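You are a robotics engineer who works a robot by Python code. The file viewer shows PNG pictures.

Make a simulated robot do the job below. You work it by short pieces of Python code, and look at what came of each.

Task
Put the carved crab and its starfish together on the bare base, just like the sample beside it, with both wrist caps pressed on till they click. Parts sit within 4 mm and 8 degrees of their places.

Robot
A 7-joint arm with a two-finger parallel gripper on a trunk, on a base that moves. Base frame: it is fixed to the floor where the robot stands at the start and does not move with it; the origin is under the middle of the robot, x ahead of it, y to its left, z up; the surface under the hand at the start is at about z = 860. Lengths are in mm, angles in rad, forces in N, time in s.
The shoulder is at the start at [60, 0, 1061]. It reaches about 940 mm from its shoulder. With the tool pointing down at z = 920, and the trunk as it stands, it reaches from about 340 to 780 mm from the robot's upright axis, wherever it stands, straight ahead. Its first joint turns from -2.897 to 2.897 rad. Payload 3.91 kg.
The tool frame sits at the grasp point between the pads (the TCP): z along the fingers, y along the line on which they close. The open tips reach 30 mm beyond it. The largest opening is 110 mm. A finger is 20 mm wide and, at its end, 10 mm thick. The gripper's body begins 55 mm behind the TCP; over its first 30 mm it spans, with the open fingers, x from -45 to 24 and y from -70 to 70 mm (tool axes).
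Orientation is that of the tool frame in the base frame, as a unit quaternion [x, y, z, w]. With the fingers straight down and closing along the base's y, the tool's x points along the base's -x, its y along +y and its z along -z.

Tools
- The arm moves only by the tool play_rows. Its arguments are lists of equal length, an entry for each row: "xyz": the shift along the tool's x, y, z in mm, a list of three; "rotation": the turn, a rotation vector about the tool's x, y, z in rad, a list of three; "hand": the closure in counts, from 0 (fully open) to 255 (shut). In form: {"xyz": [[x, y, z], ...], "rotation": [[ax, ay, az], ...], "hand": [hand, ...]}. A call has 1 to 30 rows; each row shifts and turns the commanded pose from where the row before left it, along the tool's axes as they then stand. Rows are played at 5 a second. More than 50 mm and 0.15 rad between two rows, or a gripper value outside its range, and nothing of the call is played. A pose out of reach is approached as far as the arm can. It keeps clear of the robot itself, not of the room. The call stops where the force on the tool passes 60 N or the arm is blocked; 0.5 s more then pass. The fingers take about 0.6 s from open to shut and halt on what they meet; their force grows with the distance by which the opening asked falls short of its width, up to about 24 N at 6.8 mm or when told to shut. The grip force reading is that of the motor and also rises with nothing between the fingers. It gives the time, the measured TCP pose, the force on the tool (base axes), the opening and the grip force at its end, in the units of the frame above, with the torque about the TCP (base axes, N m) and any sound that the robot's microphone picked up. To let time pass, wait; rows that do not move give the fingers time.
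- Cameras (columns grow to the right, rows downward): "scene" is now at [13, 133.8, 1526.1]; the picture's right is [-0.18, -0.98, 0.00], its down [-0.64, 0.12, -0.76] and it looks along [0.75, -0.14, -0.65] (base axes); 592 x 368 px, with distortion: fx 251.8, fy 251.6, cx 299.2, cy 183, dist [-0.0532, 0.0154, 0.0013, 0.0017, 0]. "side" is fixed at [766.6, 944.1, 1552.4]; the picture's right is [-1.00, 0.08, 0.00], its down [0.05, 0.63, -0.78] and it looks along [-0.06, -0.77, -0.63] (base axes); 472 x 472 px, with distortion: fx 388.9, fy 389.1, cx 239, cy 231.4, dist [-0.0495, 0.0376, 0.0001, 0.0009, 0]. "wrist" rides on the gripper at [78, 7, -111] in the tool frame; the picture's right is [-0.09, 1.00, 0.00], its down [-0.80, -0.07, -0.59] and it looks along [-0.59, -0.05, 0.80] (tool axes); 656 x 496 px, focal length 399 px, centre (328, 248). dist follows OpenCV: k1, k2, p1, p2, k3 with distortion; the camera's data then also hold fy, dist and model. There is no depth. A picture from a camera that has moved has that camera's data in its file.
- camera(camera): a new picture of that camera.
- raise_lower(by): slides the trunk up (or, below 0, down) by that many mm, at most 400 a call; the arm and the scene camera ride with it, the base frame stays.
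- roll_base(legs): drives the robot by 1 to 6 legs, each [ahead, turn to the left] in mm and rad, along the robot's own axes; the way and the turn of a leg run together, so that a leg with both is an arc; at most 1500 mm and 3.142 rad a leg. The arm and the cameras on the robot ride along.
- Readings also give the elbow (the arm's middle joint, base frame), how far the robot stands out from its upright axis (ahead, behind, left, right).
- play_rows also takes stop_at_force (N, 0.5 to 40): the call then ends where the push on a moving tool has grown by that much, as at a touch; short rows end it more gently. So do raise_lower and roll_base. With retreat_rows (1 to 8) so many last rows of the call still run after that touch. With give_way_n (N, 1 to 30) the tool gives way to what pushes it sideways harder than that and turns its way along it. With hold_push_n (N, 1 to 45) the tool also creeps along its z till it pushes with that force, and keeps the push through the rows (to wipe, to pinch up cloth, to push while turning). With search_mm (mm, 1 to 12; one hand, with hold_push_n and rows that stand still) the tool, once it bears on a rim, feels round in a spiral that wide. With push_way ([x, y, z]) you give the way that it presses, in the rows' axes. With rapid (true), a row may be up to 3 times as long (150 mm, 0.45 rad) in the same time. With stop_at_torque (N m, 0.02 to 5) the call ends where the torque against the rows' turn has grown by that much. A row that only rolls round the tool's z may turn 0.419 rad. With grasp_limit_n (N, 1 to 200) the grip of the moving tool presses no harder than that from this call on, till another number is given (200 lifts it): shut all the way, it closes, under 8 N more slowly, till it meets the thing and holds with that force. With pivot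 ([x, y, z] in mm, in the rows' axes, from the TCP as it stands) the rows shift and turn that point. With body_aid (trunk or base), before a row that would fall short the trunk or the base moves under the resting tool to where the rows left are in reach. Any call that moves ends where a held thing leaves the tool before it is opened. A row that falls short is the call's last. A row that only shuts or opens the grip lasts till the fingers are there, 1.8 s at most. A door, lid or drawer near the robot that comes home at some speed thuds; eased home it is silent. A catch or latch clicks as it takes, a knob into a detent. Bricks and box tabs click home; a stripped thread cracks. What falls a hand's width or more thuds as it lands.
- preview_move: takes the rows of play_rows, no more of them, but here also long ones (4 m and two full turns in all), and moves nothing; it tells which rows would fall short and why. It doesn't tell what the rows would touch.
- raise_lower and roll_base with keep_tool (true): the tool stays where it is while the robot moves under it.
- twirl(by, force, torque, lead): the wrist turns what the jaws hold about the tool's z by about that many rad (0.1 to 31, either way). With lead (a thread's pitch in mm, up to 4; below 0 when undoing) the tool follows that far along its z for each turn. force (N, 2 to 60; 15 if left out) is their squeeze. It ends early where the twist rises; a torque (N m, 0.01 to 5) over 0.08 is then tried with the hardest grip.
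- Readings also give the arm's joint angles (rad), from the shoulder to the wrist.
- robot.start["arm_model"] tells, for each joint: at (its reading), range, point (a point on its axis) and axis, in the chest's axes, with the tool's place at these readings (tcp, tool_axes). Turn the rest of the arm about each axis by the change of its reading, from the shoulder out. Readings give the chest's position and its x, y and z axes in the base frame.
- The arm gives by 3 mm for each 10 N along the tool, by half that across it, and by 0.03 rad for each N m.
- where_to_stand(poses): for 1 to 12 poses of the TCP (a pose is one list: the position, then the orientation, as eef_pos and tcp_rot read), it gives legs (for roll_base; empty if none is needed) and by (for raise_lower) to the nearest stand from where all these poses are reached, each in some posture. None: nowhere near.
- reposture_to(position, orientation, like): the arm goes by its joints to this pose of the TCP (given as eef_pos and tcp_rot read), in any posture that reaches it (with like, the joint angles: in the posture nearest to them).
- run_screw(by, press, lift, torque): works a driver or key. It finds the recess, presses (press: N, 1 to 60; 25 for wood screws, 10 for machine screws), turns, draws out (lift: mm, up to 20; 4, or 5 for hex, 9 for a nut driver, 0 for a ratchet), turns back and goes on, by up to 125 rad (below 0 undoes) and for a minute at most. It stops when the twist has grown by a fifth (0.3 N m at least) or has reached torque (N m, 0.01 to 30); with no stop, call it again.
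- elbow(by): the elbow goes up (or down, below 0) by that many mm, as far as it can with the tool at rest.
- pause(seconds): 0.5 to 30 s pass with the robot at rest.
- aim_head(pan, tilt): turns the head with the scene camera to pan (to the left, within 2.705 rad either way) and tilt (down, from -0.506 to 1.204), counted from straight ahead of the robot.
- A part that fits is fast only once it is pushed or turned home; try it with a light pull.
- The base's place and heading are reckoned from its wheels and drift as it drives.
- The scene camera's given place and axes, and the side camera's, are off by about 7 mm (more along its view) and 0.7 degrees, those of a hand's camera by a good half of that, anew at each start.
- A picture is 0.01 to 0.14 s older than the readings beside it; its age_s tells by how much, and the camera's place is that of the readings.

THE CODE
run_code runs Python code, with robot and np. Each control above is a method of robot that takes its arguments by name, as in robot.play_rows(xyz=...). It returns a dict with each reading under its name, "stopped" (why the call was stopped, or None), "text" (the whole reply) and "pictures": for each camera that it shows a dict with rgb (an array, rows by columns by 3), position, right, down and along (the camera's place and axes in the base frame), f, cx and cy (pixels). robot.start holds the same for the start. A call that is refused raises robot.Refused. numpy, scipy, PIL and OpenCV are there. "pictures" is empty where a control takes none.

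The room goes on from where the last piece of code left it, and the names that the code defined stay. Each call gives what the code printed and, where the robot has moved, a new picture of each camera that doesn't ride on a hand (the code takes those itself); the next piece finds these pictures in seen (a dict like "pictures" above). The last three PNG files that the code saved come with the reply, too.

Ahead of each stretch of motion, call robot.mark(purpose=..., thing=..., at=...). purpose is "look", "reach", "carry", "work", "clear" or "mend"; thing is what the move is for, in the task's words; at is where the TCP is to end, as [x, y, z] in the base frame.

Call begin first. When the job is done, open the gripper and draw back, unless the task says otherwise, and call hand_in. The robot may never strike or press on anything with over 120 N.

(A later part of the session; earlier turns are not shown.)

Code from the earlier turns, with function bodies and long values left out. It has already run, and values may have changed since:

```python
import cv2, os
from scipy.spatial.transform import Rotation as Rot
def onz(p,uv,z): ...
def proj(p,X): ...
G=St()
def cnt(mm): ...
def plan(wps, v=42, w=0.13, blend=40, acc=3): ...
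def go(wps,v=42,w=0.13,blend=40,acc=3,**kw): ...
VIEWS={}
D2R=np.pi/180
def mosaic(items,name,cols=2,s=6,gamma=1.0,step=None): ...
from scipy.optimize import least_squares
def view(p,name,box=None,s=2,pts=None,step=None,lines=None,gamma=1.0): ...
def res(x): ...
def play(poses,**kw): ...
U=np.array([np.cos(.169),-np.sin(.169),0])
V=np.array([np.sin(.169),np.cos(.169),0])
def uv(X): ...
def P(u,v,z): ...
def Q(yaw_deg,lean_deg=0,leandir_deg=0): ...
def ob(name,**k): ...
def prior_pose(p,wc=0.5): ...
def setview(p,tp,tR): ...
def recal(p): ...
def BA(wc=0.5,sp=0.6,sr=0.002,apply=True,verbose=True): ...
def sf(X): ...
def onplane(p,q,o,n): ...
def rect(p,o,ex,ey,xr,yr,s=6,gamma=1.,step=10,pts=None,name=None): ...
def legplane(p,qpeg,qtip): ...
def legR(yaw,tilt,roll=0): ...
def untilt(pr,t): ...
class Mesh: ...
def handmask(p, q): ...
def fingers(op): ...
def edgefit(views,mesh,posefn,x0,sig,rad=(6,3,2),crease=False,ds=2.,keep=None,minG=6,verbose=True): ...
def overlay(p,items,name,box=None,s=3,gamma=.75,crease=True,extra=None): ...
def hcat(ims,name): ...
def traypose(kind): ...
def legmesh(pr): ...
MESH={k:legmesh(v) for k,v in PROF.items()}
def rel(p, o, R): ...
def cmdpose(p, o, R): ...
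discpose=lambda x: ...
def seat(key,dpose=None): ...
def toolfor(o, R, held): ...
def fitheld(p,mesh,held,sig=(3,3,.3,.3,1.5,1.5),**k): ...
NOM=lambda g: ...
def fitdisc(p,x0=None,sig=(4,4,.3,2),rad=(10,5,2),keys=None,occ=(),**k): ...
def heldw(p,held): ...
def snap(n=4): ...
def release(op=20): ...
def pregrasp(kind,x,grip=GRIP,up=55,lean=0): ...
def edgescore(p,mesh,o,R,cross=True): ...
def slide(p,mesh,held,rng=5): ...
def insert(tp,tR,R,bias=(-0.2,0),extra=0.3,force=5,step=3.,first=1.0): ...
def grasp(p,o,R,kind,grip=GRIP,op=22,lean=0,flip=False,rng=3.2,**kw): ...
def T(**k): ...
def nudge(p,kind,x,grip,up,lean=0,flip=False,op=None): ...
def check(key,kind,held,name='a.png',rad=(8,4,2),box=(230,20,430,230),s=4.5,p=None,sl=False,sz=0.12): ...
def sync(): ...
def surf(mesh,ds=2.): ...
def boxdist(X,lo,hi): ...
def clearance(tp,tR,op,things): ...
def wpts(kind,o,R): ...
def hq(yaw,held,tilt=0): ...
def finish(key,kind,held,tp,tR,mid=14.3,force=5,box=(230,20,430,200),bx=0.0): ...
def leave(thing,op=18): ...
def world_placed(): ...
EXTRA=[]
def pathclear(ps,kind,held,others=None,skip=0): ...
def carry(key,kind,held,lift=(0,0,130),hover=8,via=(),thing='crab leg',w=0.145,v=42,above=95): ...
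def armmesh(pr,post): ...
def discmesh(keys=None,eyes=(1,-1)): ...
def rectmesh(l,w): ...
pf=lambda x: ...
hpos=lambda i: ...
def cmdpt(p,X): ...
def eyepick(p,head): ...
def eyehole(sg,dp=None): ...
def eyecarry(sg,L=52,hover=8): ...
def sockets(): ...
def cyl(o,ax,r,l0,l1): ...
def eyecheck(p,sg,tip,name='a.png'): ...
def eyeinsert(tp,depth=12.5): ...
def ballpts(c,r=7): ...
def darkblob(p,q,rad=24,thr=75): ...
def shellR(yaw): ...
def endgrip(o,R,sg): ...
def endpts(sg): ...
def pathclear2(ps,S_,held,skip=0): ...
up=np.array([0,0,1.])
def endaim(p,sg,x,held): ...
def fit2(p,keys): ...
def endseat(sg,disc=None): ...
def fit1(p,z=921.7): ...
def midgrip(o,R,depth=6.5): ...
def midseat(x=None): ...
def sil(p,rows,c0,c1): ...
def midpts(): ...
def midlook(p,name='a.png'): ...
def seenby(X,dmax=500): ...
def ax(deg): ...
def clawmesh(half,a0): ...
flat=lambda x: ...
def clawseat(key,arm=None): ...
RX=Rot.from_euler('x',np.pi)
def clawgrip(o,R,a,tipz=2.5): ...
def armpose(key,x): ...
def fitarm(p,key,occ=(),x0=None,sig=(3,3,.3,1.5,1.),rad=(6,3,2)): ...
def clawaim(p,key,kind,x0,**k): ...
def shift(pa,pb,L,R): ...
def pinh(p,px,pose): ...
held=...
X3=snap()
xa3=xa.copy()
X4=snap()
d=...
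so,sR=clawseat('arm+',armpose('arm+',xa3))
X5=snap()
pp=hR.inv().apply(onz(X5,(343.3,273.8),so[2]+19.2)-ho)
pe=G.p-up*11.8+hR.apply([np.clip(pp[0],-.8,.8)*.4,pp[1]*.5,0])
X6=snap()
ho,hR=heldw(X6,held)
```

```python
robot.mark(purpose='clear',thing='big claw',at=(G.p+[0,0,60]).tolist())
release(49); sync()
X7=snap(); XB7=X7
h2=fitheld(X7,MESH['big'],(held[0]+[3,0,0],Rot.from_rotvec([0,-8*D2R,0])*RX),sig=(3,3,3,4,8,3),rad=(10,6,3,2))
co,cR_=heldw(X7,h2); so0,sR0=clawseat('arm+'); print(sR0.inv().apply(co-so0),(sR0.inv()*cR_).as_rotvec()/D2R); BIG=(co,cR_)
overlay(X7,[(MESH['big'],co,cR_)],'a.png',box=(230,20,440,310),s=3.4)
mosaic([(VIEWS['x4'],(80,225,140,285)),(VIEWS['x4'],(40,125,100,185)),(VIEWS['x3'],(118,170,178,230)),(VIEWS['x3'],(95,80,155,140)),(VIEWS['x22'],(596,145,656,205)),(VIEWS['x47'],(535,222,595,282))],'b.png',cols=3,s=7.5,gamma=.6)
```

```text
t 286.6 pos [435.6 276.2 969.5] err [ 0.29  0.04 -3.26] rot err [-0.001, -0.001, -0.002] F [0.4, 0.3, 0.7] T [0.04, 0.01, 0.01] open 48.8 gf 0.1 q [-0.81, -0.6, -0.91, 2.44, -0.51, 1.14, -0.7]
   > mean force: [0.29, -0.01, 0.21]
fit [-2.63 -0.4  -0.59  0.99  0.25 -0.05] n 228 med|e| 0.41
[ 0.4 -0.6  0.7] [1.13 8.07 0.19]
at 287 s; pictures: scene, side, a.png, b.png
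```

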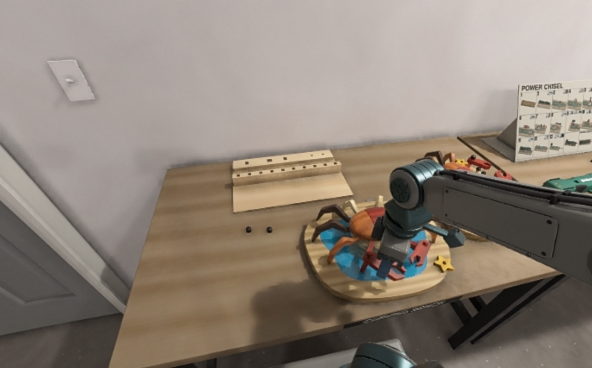

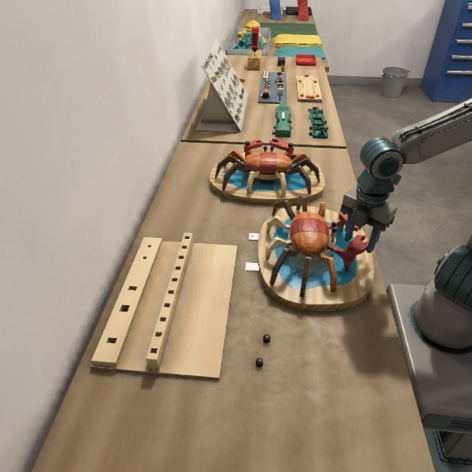

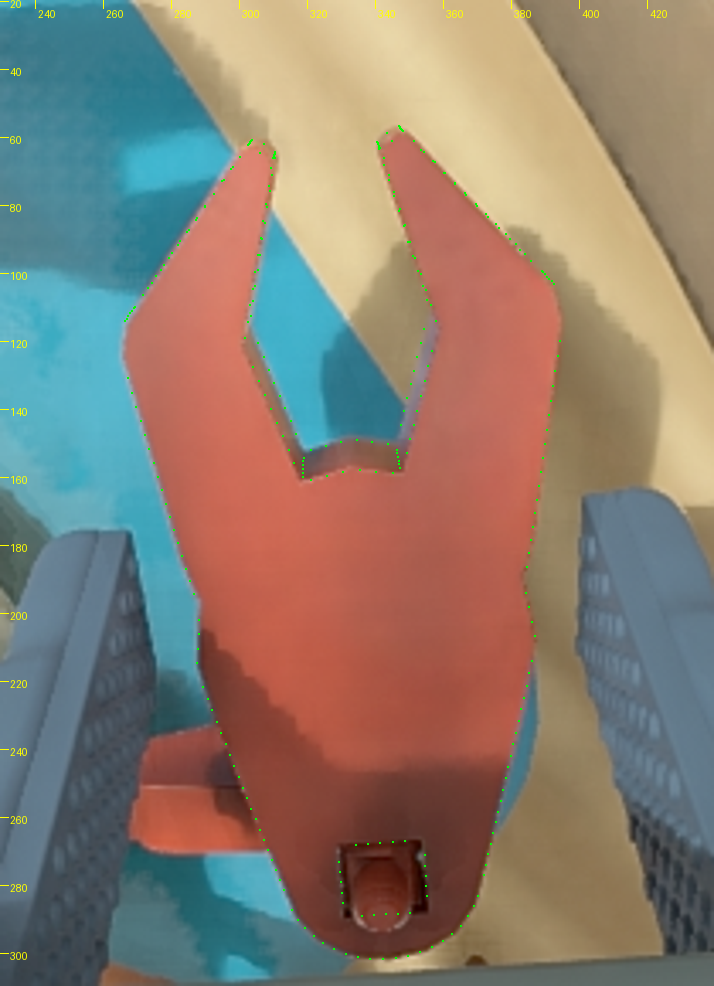

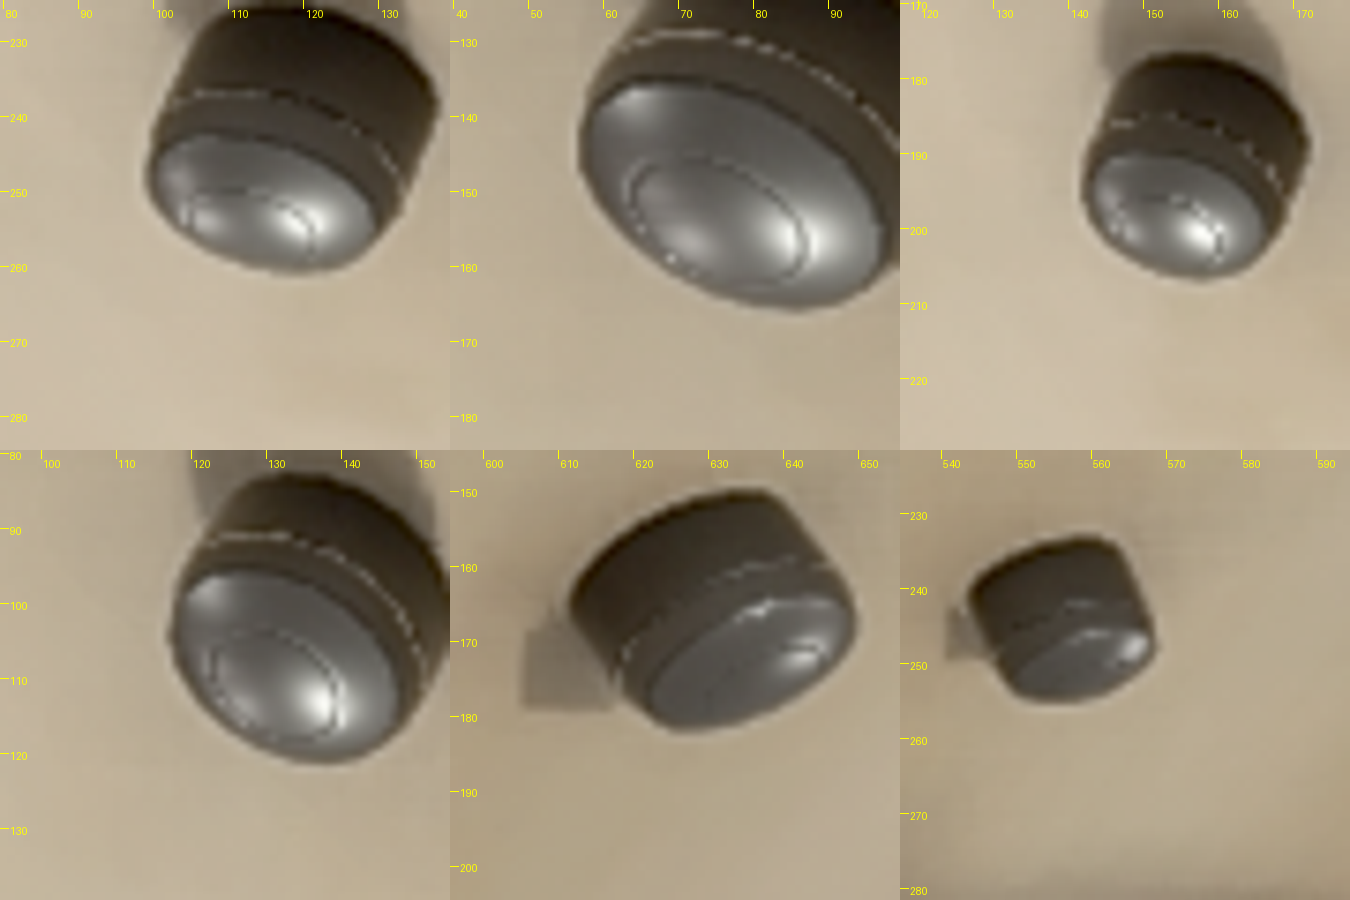

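```python
EXTRA.append(BIG[1].apply(surf(MESH['big']))+BIG[0])
AN=np.arange(48)*np.pi/24
def cappts(s): # R, wall height, top height
    R_,H1,H2=s; return np.concatenate([np.c_[r_*np.cos(AN),r_*np.sin(AN),np.full(48,z_)] for r_,z_ in ((R_,0),(R_,H1*.72),(R_-0.6,H1),(R_*.53,H2))])
def hull_samples(p,W,ds=1.5):
    q=proj(p,W); hh=ConvexHull(q); v_=hh.vertices; out=[]
    for a,b in zip(v_,np.roll(v_,-1)):
        d=q[b]-q[a]; L=np.linalg.norm(d); n=np.array([d[1],-d[0]])/L
        for t_ in (np.arange(max(1,int(L/ds)))+.5)/max(1,int(L/ds)): out.append((a,b,t_,n))
    return out,q
from scipy.spatial import ConvexHull
def capfit(items,x0,sig,rads=(5,2.5,1.5),skip=None):
    # items: list of (view, fn(x)->3d points)
    x=np.array(x0,float); x00=x.copy(); sig=np.array(sig,float)
    for R_ in rads:
        data=[]
        for p,fn in items:
            S,q=hull_samples(p,fn(x)); A=np.array([s[0] for s in S]);B=np.array([s[1] for s in S]);t_=np.array([s[2] for s in S])[:,None];n=np.array([s[3] for s in S])
            c=q[A]*(1-t_)+q[B]*t_; ss=np.arange(-R_-1,R_+1.01,.25); im=cv2.GaussianBlur(p['rgb'].astype(np.float32),(0,0),.6)
            gq=(c[:,None]+n[:,None]*ss[None,:,None]).astype(np.float32); pr=cv2.remap(im,gq[...,0],gq[...,1],cv2.INTER_CUBIC)
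            gm=(pr[:,4:]-pr[:,:-4])[...,0]; sm=ss[2:-2]; i=np.clip(gm[:,1:-1].argmax(1)+1,1,len(sm)-2); ar=np.arange(len(i)); a,b,cc=gm[ar,i-1],gm[ar,i],gm[ar,i+1]
            off=sm[i]+np.clip(.5*(a-cc)/np.minimum(a-2*b+cc,-1e-6),-1,1)*.25; k=(b>10)&(c[:,0]<652)&~handmask(p,c)
            if skip is not None: k&=~skip(p,c)
            data.append((p,fn,A[k],B[k],t_[k],n[k],(c+n*off[:,None])[k]))
        def f(x):
            out=[]
            for p,fn,A,B,t_,n,z in data:
                q=proj(p,fn(x)); out.append(np.sum((q[A]*(1-t_)+q[B]*t_-z)*n,1)/.5)
            return np.concatenate(out+[(x-x00)/sig])
        x=least_squares(f,x,loss='cauchy').x
    e=f(x)[:-len(x)]*.5; print('capfit',x.round(2),len(e),np.median(np.abs(e)).round(2)); return x
for k,c0 in (('x4',(590,583)),('x4',(600,639)),('x3',(590,583)),('x3',(600,639)),('x22',(600,639)),('x0',(590,583)),('x0',(600,639))):
    p=VIEWS[k]; q=proj(p,np.array([P(*c0,867)]))[0]
    x_,y_=int(q[0]),int(q[1]); sub=p['rgb'][max(y_-45,0):y_+45,max(x_-45,0):x_+45].astype(int); m=(sub[...,0]-sub[...,2]<22)&(sub[...,0]<135)
    yy,xx=np.nonzero(m); c=uv(onz(p,(xx.mean()+max(x_-45,0),yy.mean()+max(y_-45,0)),867))
    print(k,end=' '); capfit([(p,lambda x:cappts(x[2:5])+P(x[0],x[1],861.5))],[c[0],c[1],7.8,10,11],(5,5,2,3,2))
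```

```text
x4 capfit [589.67 583.06   7.73  11.07  11.  ] 70 0.09
x4 capfit [601.15 640.96   7.76  10.89  11.  ] 77 0.11
x3 capfit [589.29 581.85   7.75  10.97  11.  ] 64 0.07
x3 capfit [600.88 639.92   7.77  10.88  11.  ] 64 0.06
x22 capfit [602.16 638.74   7.67  11.18  11.  ] 68 0.06
x0 capfit [588.55 581.01   7.56  11.35  11.  ] 55 0.08
x0 numpy/_core/fromnumeric.py:3860: RuntimeWarning: Mean of empty slice.
  return _methods._mean(a, axis=axis, dtype=dtype,
numpy/_core/_methods.py:144: RuntimeWarning: invalid value encountered in scalar divide
  ret = ret.dtype.type(ret / rcount)
capfit [601.21 660.12   7.8   10.    11.  ] 0 nan
at 287 s; pictures: none, as the robot has not moved
```

```python
CAP=(7.75,11.0,12.0); CP=cappts(CAP)
c1=P(589.5,582.3,861.5); t=G.R*Rot.identity(); t=Q(53); g=c1+up*33.5; pre=g+up*21
robot.mark(purpose='reach',thing='first wrist cap',at=g.tolist())
wps=[(G.p+up*55,G.R,cnt(46)),(pre+up*100-U*20-V*25,t,cnt(30)),(pre+up*2,t,cnt(30))]
print(pathclear2(plan(wps),None,None))
r=go(wps)
X1=snap(); view(X1,'a.png',None,2)
```

```text
[(99.0, 9.2, 75), (99.0, 29.8, 100), (99.0, 40.7, 115), (99.0, 43.4, 116), (99.0, 36.7, 114), (99.0, 27.9, 112), (99.0, 40.2, 112), (99.0, 64.9, 121), (99.0, 90.0, 135), (99.0, 103.6, 128), (99.0, 109.1, 97), (99.0, 112.1, 79), (99.0, 115.0, 71)]
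t 289.9 pos [678.2 476.2 918. ] err [-0.84  1.35  0.  ] rot err [0.001, 0.003, -0.002] F [0.1, -0.1, 0.0] T [-0.01, -0.01, 0.04] open 30.0 gf 0.0 q [-0.96, 0.4, -0.81, 1.95, 0.36, 0.94, -0.96]
at 290 s; pictures: scene, side, a.png
```

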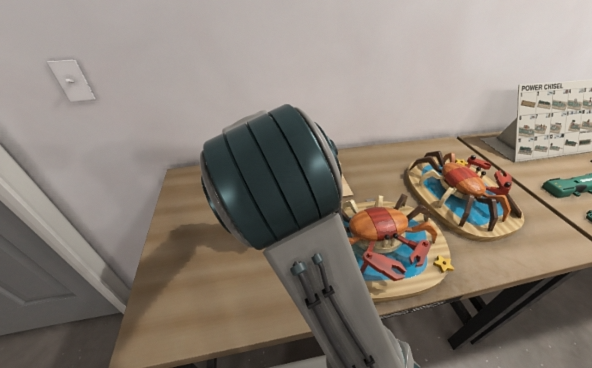

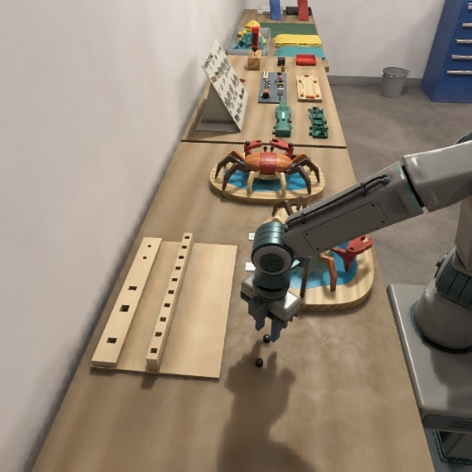

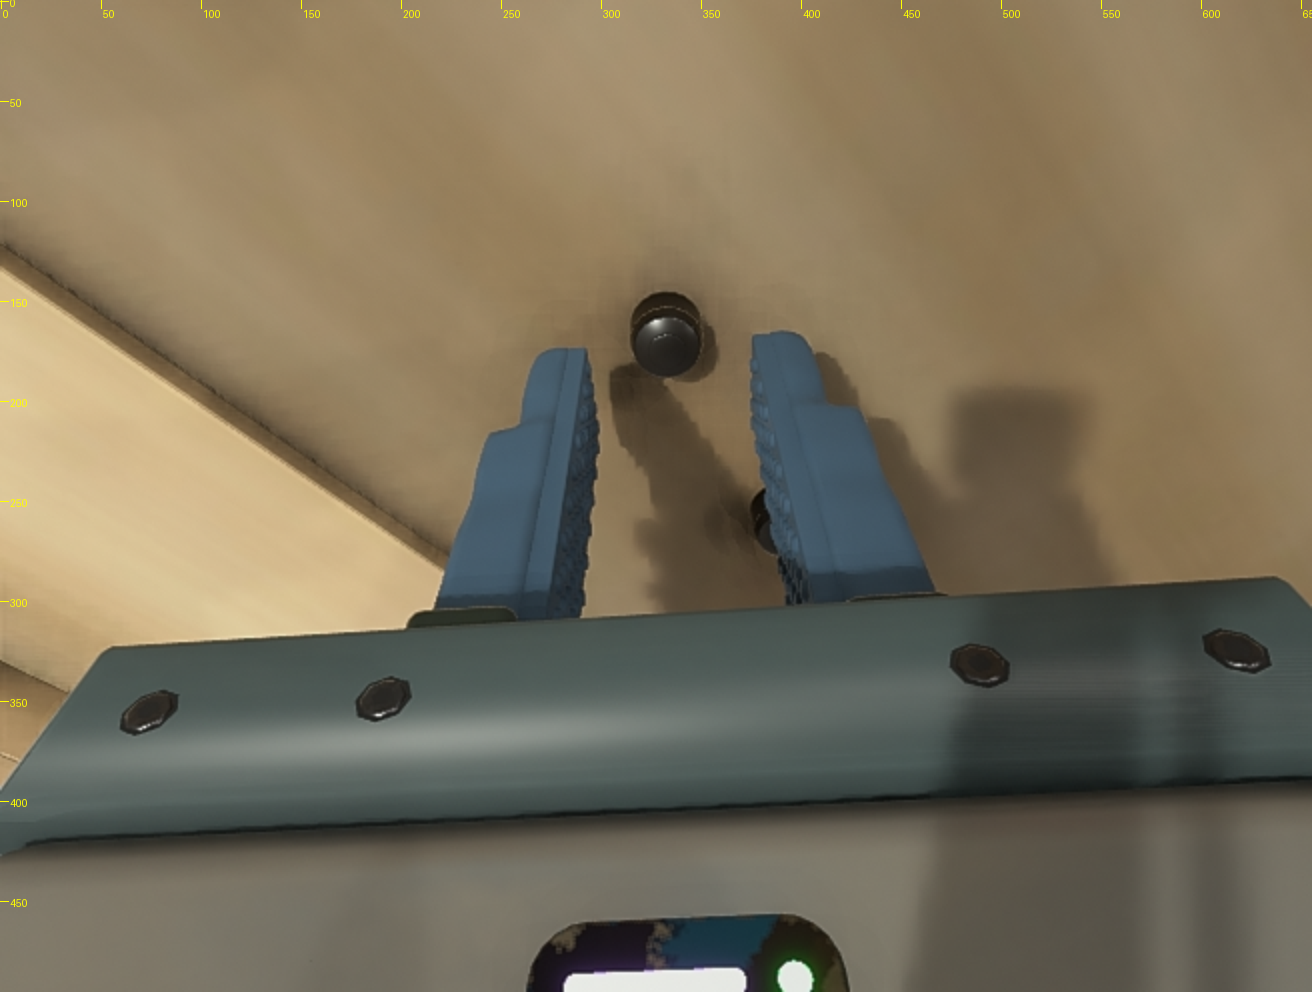

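```python
def capon(p,c0,z=861.2,sz=.001):
    x=capfit([(p,lambda x:CP+P(*x))],[c0[0],c0[1],z],(5,5,sz),rads=(7,3,1.5)); return P(*x)
c=capon(X1,(589.5,582.3)); capon(X1,uv(c),sz=5)
print(X1['tRa'].inv().apply(c-X1['tpa']))
g=c+up*33.2+(G.p-X1['tpa'])*[.5,.5,0]+up*1.5
r=go([(g,t,cnt(26))],v=9,acc=2,stop_at_force=5)
X2=snap(); c=capon(X2,uv(c)); capon(X2,uv(c),sz=5); hc=X2['tRa'].inv().apply(c-X2['tpa']); print(hc); view(X2,'a.png',(260,130,420,270),6,gamma=.7)
```

```text
capfit [588.1  581.96 861.2 ] 60 0.16
capfit [588.27 582.15 860.66] 60 0.17
[ 1.13 -0.78 55.96]
t 291.6 pos [677.  472.6 894.4] err [-1.1  -1.58 -1.5 ] rot err [-0.001, 0.004, -0.002] F [-0.1, -0.2, 1.0] T [-0.03, -0.04, -0.02] open 25.7 gf 0.0 q [-0.95, 0.44, -0.81, 1.98, 0.41, 0.89, -1.0]
capfit [588.19 580.3  861.2 ] 48 0.27
capfit [588.85 581.18 859.13] 49 0.23
[-1.09 -0.42 33.33]
at 292 s; pictures: scene, side, a.png
```

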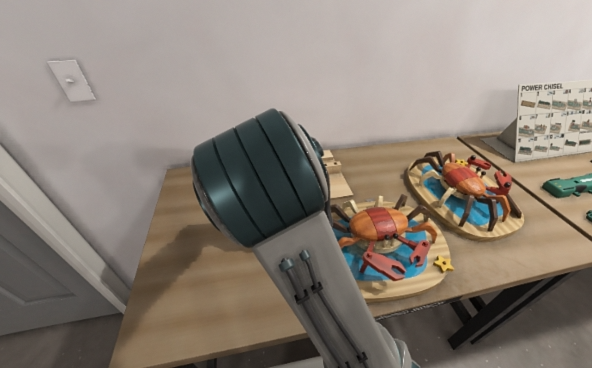

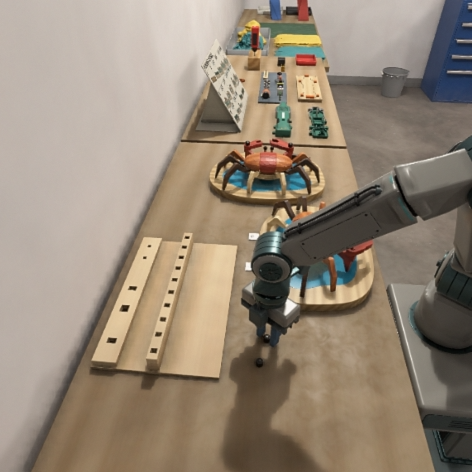

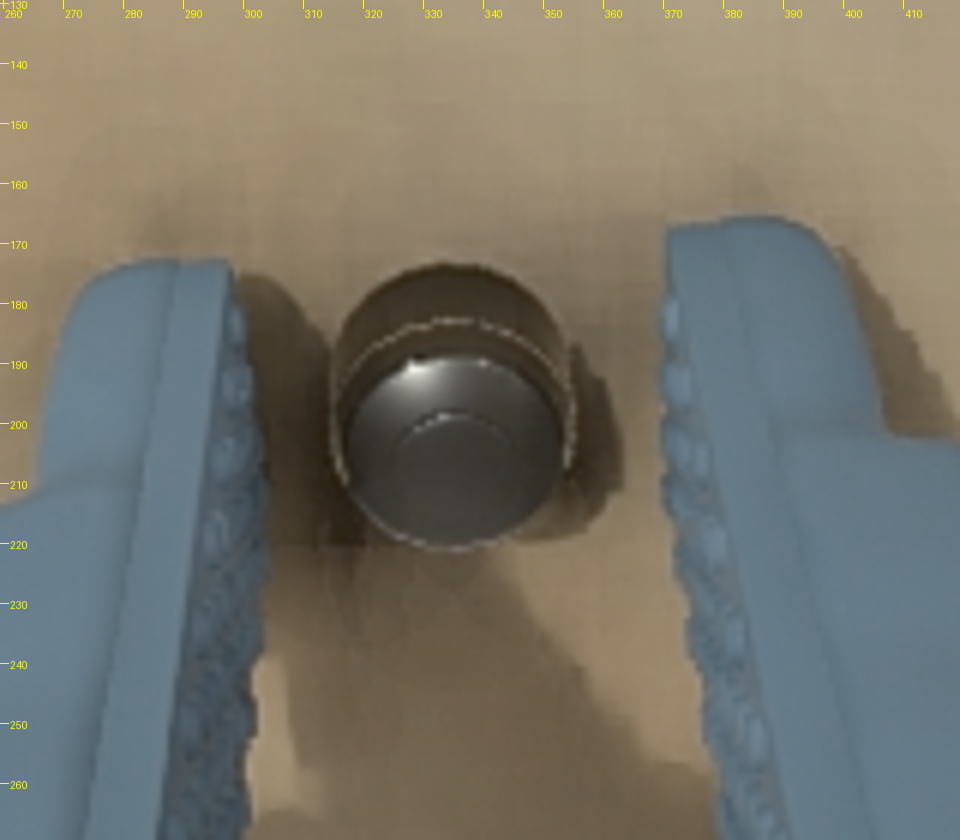

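```python
r=play([(G.p,G.R,cnt(19)),(G.p,G.R,255)])
X2=snap(); XC0=X2; view(X2,'a.png',(260,130,420,270),6,gamma=.7)
def capheld(p,h0,sig=(3,.3,.001,.5)):
    fn=lambda x:p['tRa'].apply((Rot.from_euler('y',x[3]*D2R)*RX).apply(CP)+x[:3])+p['tpa']
    return capfit([(p,fn)],[h0[0],0,h0[2],0],sig,rads=(4,2,1.5),skip=lambda p,c:np.abs(c[:,0]-336)>14)
hc=capheld(X2,[-1,0,33.8])
```

```text
t 292.6 pos [677.2 473.4 896.4] err [-0.9  -0.78  0.5 ] rot err [-0.0, 0.006, -0.004] F [0.3, 0.0, 0.3] T [-0.03, -0.01, 0.04] open 14.7 gf 23.6 q [-0.95, 0.44, -0.81, 1.98, 0.41, 0.89, -1.0]
   > mean force: [0.18, 0.09, 0.25]
capfit [-1.04 -0.03 33.8  -0.39] 22 0.23
at 293 s; pictures: scene, side, a.png
```

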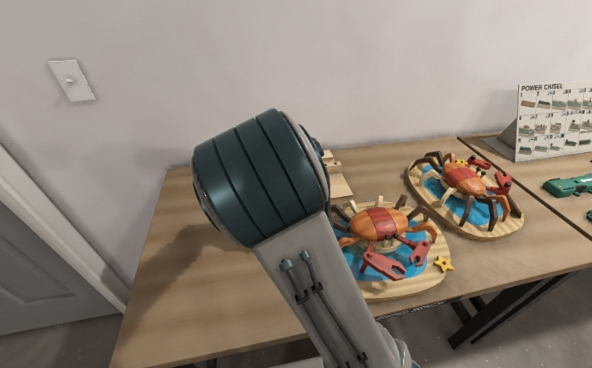

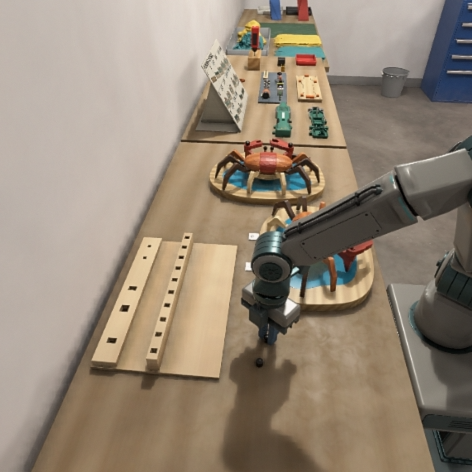

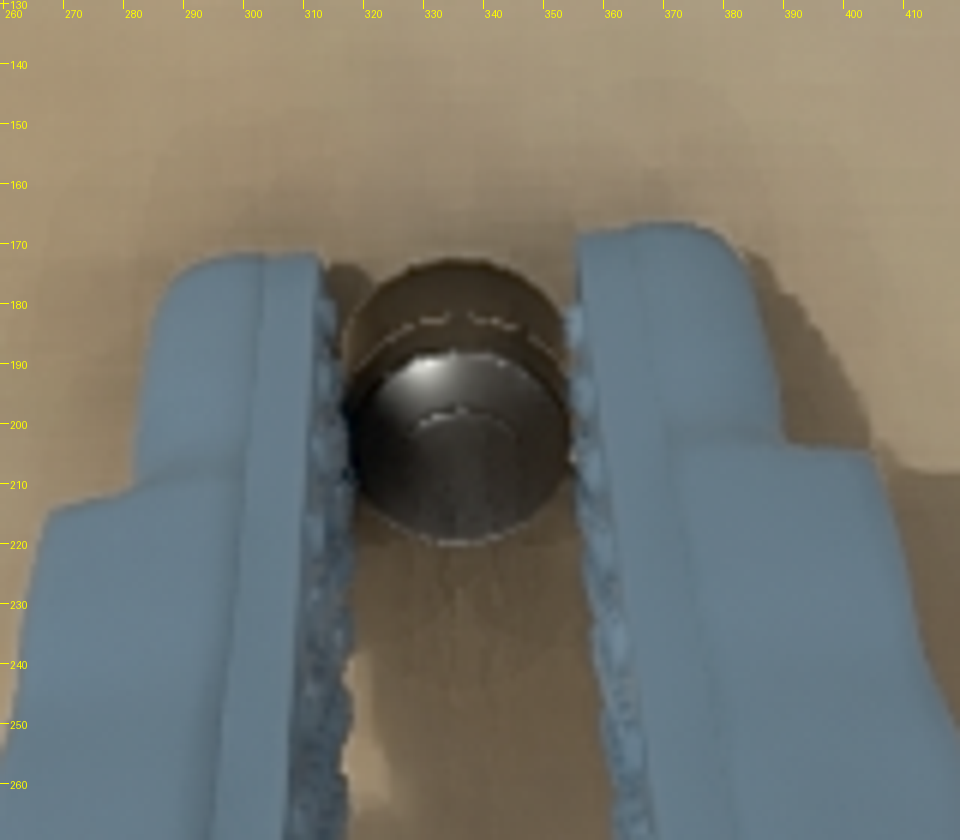

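```python
hcap=np.array([-1.04,0,34.0]); G.wd=15.5
pinP=clawseat('arm+')[0]+up*19.2+clawseat('arm+')[1].apply([1.8,-0.6,0]); print(uv(pinP))
tR=Q(53); tp=pinP-tR.apply(hcap)
robot.mark(purpose='carry',thing='first wrist cap',at=(tp-up*7).tolist())
wps=[(G.p+up*125,G.R,255),(tp+up*42+U*25+V*30,tR,255),(tp+up*27,tR,255)]
print(pathclear2(plan(wps),CP,(hcap,RX)))
r=go(wps)
X3=snap(); view(X3,'a.png',None,2); view(X3,'b.png',(290,110,390,210),9,gamma=.7,pts=proj(X3,np.array([pinP])))
```

```text
[404.15 374.32 956.95]
[(120.0, 116.2, 64), (120.7, 117.5, 85), (127.8, 124.5, 121), (127.5, 125.1, 148), (107.8, 105.6, 150), (78.8, 76.9, 131), (58.4, 54.8, 121), (44.9, 40.8, 121), (41.7, 44.9, 123), (44.1, 46.6, 124), (36.9, 40.9, 114), (32.2, 36.1, 109)]
t 295.5 pos [ 459.5  298.9 1018.7] err [-1.1  -1.39  0.75] rot err [-0.0, 0.006, -0.004] F [0.3, 0.2, -0.1] T [0.01, 0.06, 0.06] open 14.7 gf 24.3 q [-0.87, -0.57, -0.82, 2.32, -0.43, 1.27, -0.65]
at 296 s; pictures: scene, side, a.png, b.png
```

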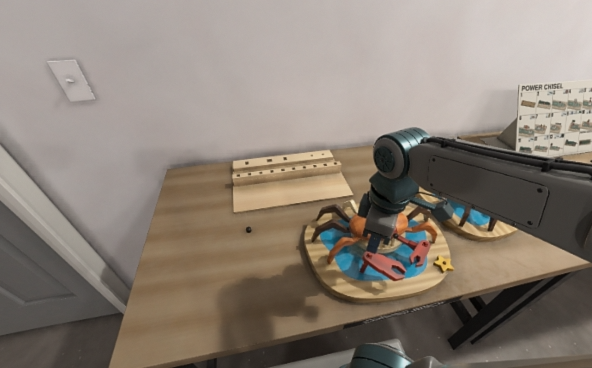

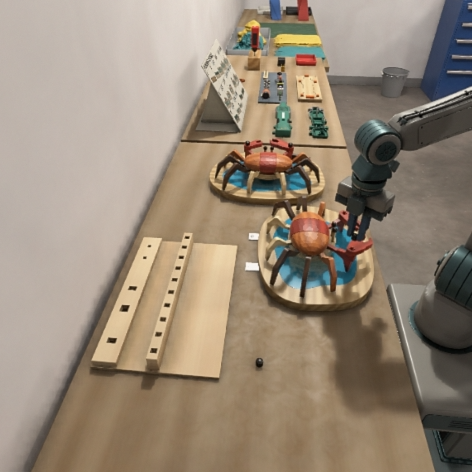

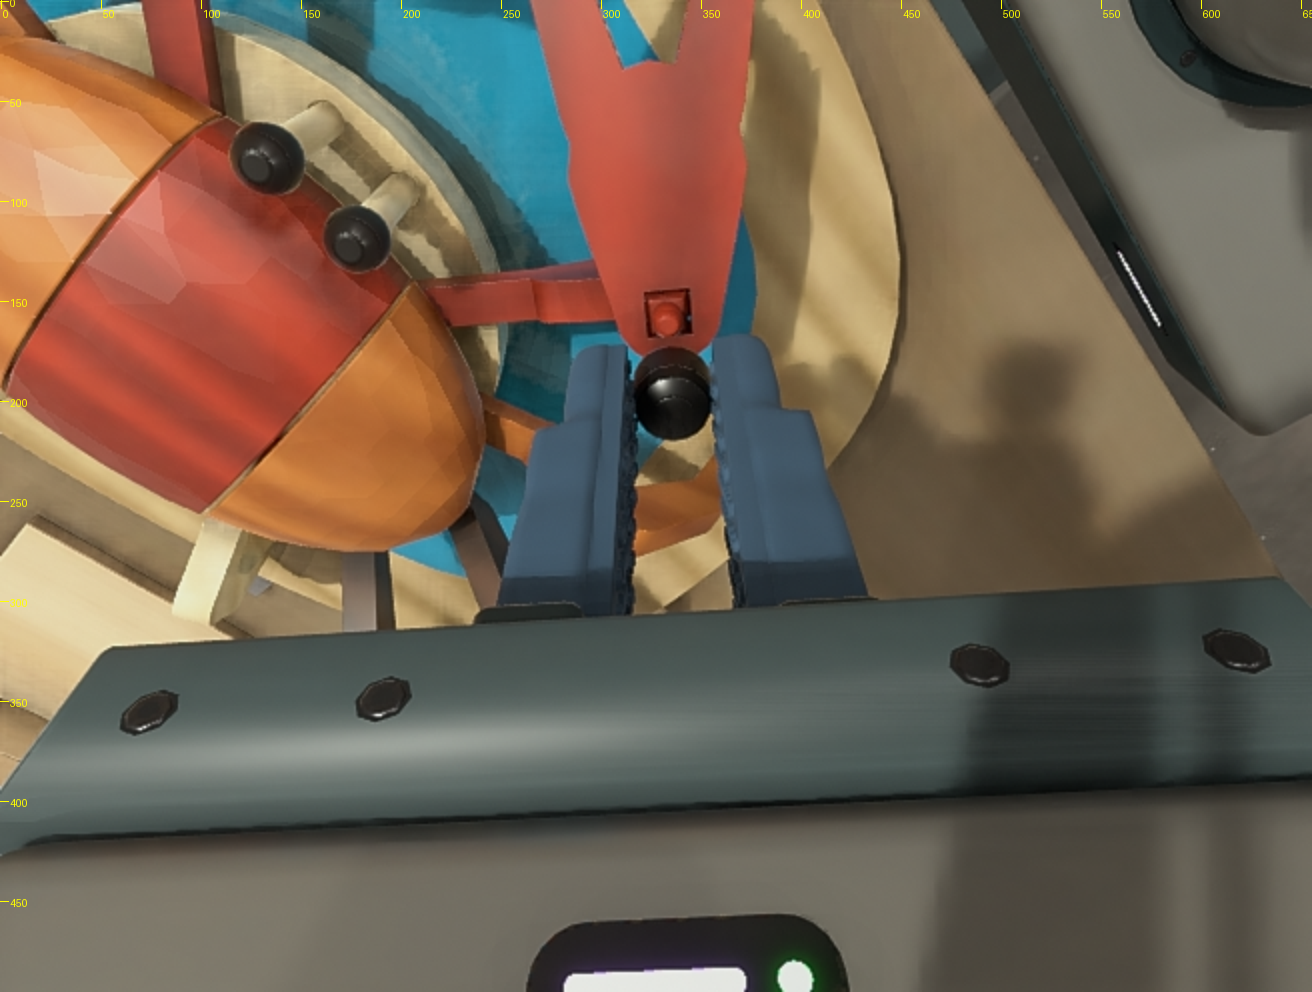

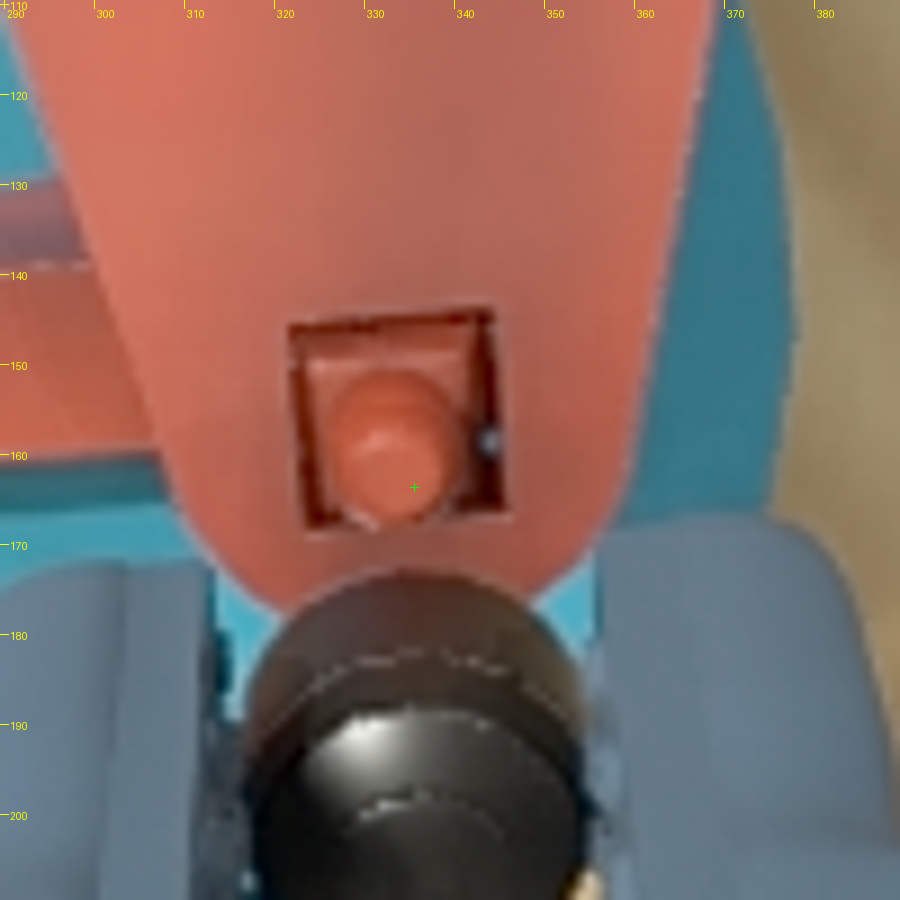

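```python
def fitclaw(p,kind,pose,sig=(3,3,.3,.5,.5,1),rad=(6,3,2)):
    o,R=pose; fn=lambda x:(o+x[:3],R*Rot.from_rotvec(x[3:]*D2R))
    def keep(Xs):
        q=proj(p,R.apply(Xs)+o); return np.hypot(q[:,0]-336,(q[:,1]-196)*.85)>27
    x=edgefit([p],MESH[kind],fn,np.zeros(6),sig,rad=rad,crease=True,keep=keep); return fn(x)
B3=fitclaw(X3,'big',BIG,sig=(3,3,.3,1,1,1)); pin3=onz(X3,(333,162.7),B3[0][2]+18.5); print(uv(pin3),B3[0][2]); pinC=B3[1].inv().apply(pin3-B3[0]); print(pinC)
def capaim(p,pose):
    pin=pose[0]+pose[1].apply(pinC); c=p['tpa']+p['tRa'].apply(hcap); e=c-pin; print('cap vs pin (tool x,y; up)',(G.R.inv().apply(e)*[1,1,-1]).round(2)); return e
e=capaim(X3,B3)
p1=G.p-e*[.6,.6,1]+up*4.0
r=go([(p1,G.R,255)],v=9,acc=2,stop_at_force=3)
X4=snap(); B4=fitclaw(X4,'big',B3); e=capaim(X4,B4); overlay(X4,[(MESH['big'],*B4)],'a.png',box=(250,20,420,240),s=4.5)
```

```text
fit [-0.35 -1.48  1.62  0.16 -0.53 -0.03] n 107 med|e| 0.27
[404.22 372.59 958.57] 940.0717449329106
[-0.98  0.67 18.52]
cap vs pin (tool x,y; up) [-0.04  0.51 26.  ]
t 297.0 pos [459.9 298.1 995.1] err [-0.89 -1.96 -0.85] rot err [-0.0, 0.006, -0.004] F [-0.2, 0.5, -0.3] T [0.04, 0.02, 0.01] open 14.7 gf 23.7 q [-0.9, -0.56, -0.87, 2.36, -0.45, 1.2, -0.64]
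fit [-1.21 -0.18 -0.12  0.12  1.04 -0.05] n 89 med|e| 0.29
cap vs pin (tool x,y; up) [-0.34 -0.18  3.3 ]
at 297 s; pictures: scene, side, a.png
```

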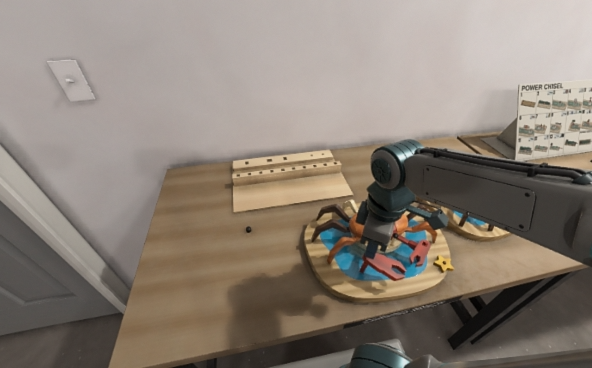

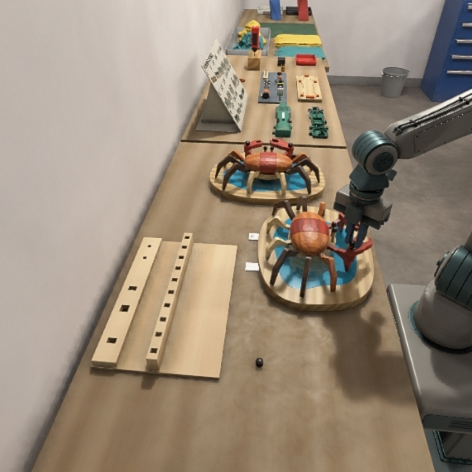

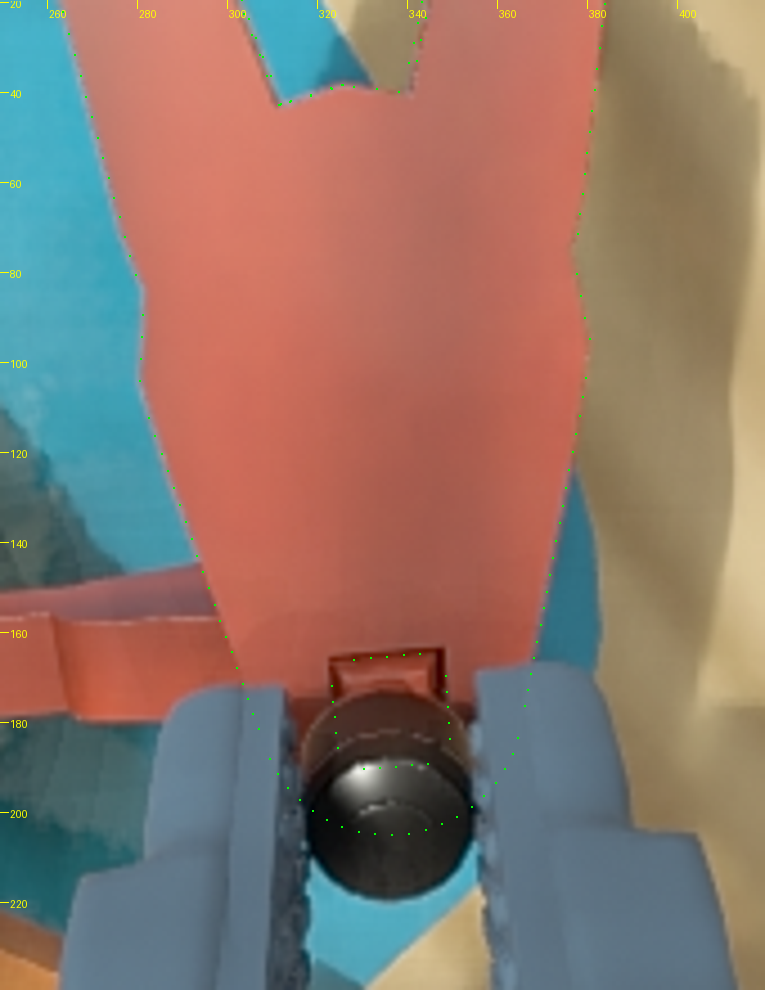

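```python
robot.mark(purpose='work',thing='first wrist cap',at=(G.p-up*11).tolist())
p0=G.p.copy(); z0=X4['tpa'][2]
r=play([(p0-up*k,G.R,255) for k in [2,4,5.5,7,8.5,10]],stop_at_force=4)
print('went',(p0-G.p)[2], r['text'][:0])
X5=snap(); B5=fitclaw(X5,'big',B4,sig=(3,3,.3,1,3,1)); e=capaim(X5,B5); overlay(X5,[(MESH['big'],*B5)],'a.png',box=(250,20,420,240),s=4.5)
```

```text
t 298.6 pos [460.5 298.8 987.5] err [-0.29 -1.26  1.55] rot err [-0.0, 0.006, -0.004] F [0.9, -0.1, 2.3] T [0.0, -0.01, -0.04] open 14.7 gf 24.4 q [-0.9, -0.55, -0.88, 2.38, -0.45, 1.17, -0.64]
went 10.0 
fit [ 1.7   0.59  0.08  0.53 -1.81 -0.11] n 86 med|e| 0.27
cap vs pin (tool x,y; up) [ 0.55  0.35 -5.26]
at 299 s; pictures: scene, side, a.png
```

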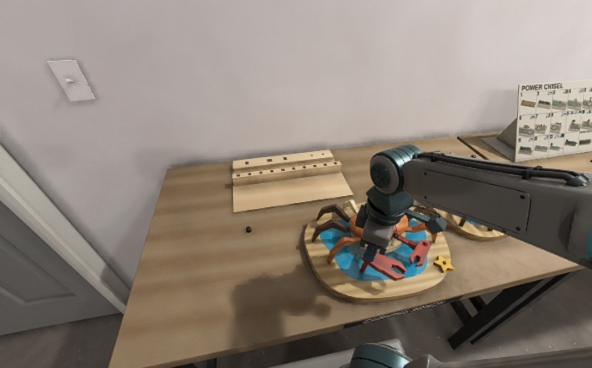

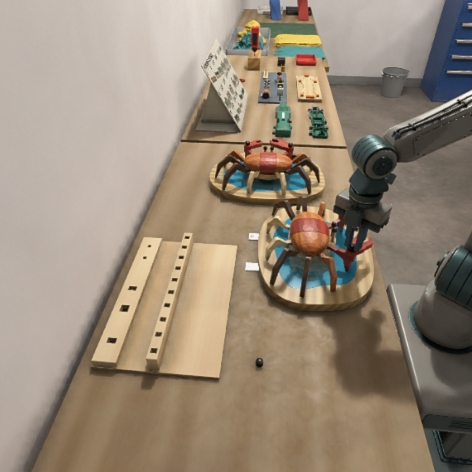

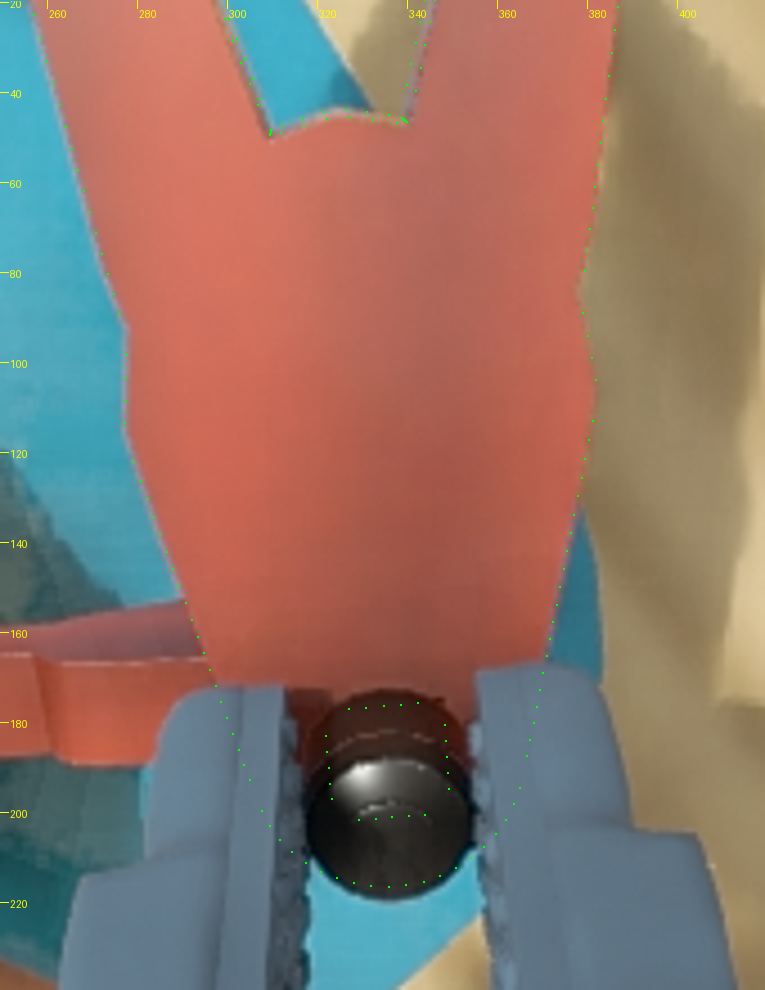

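```python
p0=G.p.copy()
r=play([(p0-up*k,G.R,255) for k in [1,2,3,4,5,6]],stop_at_force=14)
print('went',(p0-G.p)[2]); print(r['text'])
X6=snap(); B6=fitclaw(X6,'big',B5,sig=(3,3,.3,1,3,1)); e=capaim(X6,B6); overlay(X6,[(MESH['big'],*B6)],'a.png',box=(250,20,420,240),s=4.5)
print((clawseat('arm+')[1].inv()*B6[1]).as_rotvec()/D2R)
```

```text
t 300.2 pos [460.7 299.6 985.1] err [-0.09 -0.46  5.15] rot err [0.002, 0.001, -0.004] F [-0.5, 1.0, 12.5] T [0.02, -0.03, -0.02] open 14.8 gf 23.4 q [-0.9, -0.55, -0.89, 2.39, -0.45, 1.16, -0.64]
   > heard: snap
went 6.0
clock: 300.2
eef_pos: [460.7, 299.6, 985.1]
tcp_rot: [-0.367, 0.93, 0.001, 0.0]
ft_force: [-0.5, 1.0, 12.5]
ft_torque: [0.02, -0.03, -0.02]
opening: 14.8
gripper_force: 23.4
joint angles: [-0.901, -0.545, -0.89, 2.389, -0.454, 1.159, -0.639]
elbow: [128.9, 277.7, 1301.3]
joints allow a turn about the tool's z of: [4.189, -3.142]
trunk travel left (down, up): [-407.0, 203.0]
robot x, y, heading: [180.5, 429.1, -0.167]
stands out: [357.0, 250.0, 258.0, 258.0]
chest position: [179.5, 427.3, 961.5]
chest axes: [[0.9859, -0.1671, 0.0005], [0.1671, 0.9859, -0.0002], [-0.0005, 0.0002, 1.0]]
head pan, tilt: [-0.18, 0.709]
heard: snap
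fit [-0.21  0.42 -0.06 -0.19 -2.69  0.21] n 99 med|e| 0.28
cap vs pin (tool x,y; up) [ 1.31  0.14 -7.49]
[1.73 4.08 0.1 ]
at 300 s; pictures: scene, side, a.png
```

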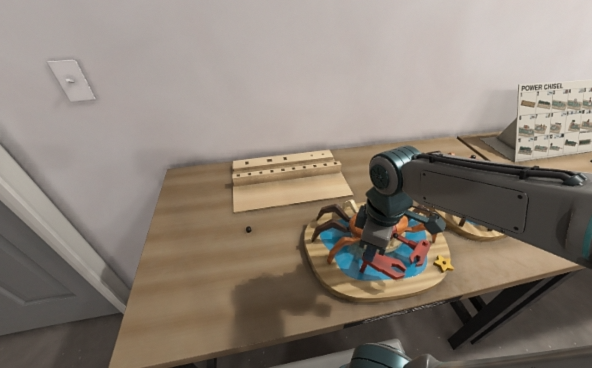

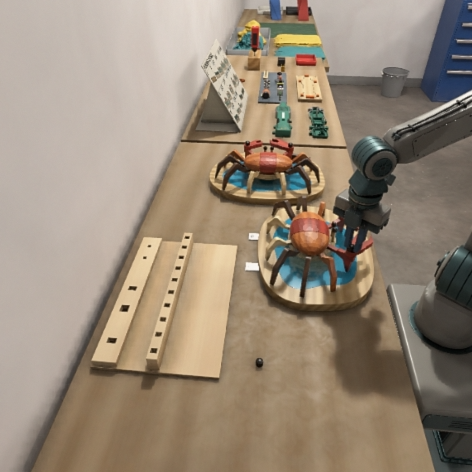

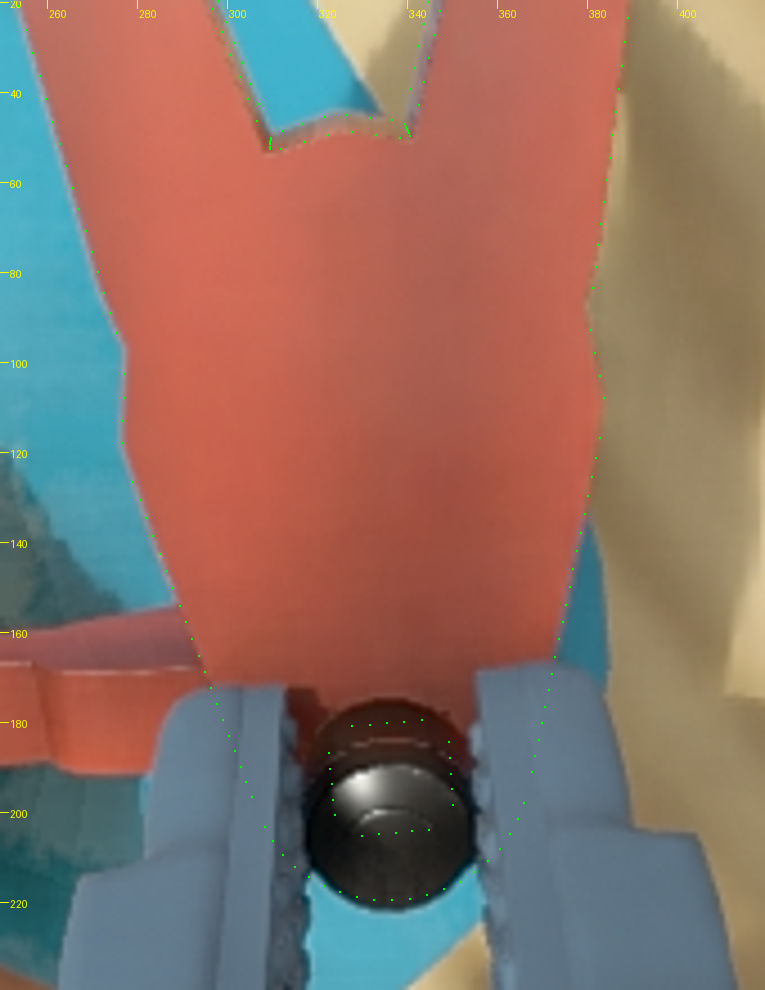

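```python
p0=G.p.copy()
r=play([(p0+up*k,G.R,255) for k in [2,4,5.5,5.5]])
X8=snap(); B8=fitclaw(X8,'big',B6,sig=(3,3,3,1,3,1)); e=capaim(X8,B8); print(B8[0]-B6[0], X8['tpa']-X6['tpa'],(clawseat('arm+')[1].inv()*B8[1]).as_rotvec()/D2R)
mosaic([(X6,(240,20,420,240)),(X8,(240,20,420,240))],'a.png',cols=2,s=4)
```

```text
t 301.0 pos [460.8 298.3 985.8] err [ 0.01 -1.76  0.35] rot err [0.0, 0.004, -0.004] F [1.1, -0.3, -0.7] T [0.03, 0.01, 0.02] open 14.7 gf 24.3 q [-0.9, -0.55, -0.89, 2.39, -0.45, 1.17, -0.64]
fit [-0.35 -0.86  0.38 -0.01  0.52  0.32] n 89 med|e| 0.24
cap vs pin (tool x,y; up) [ 1.21  0.1  -7.66]
[-0.35 -0.86  0.38] [-0.23 -0.9   0.21] [1.74 4.59 0.43]
at 301 s; pictures: scene, side, a.png
```

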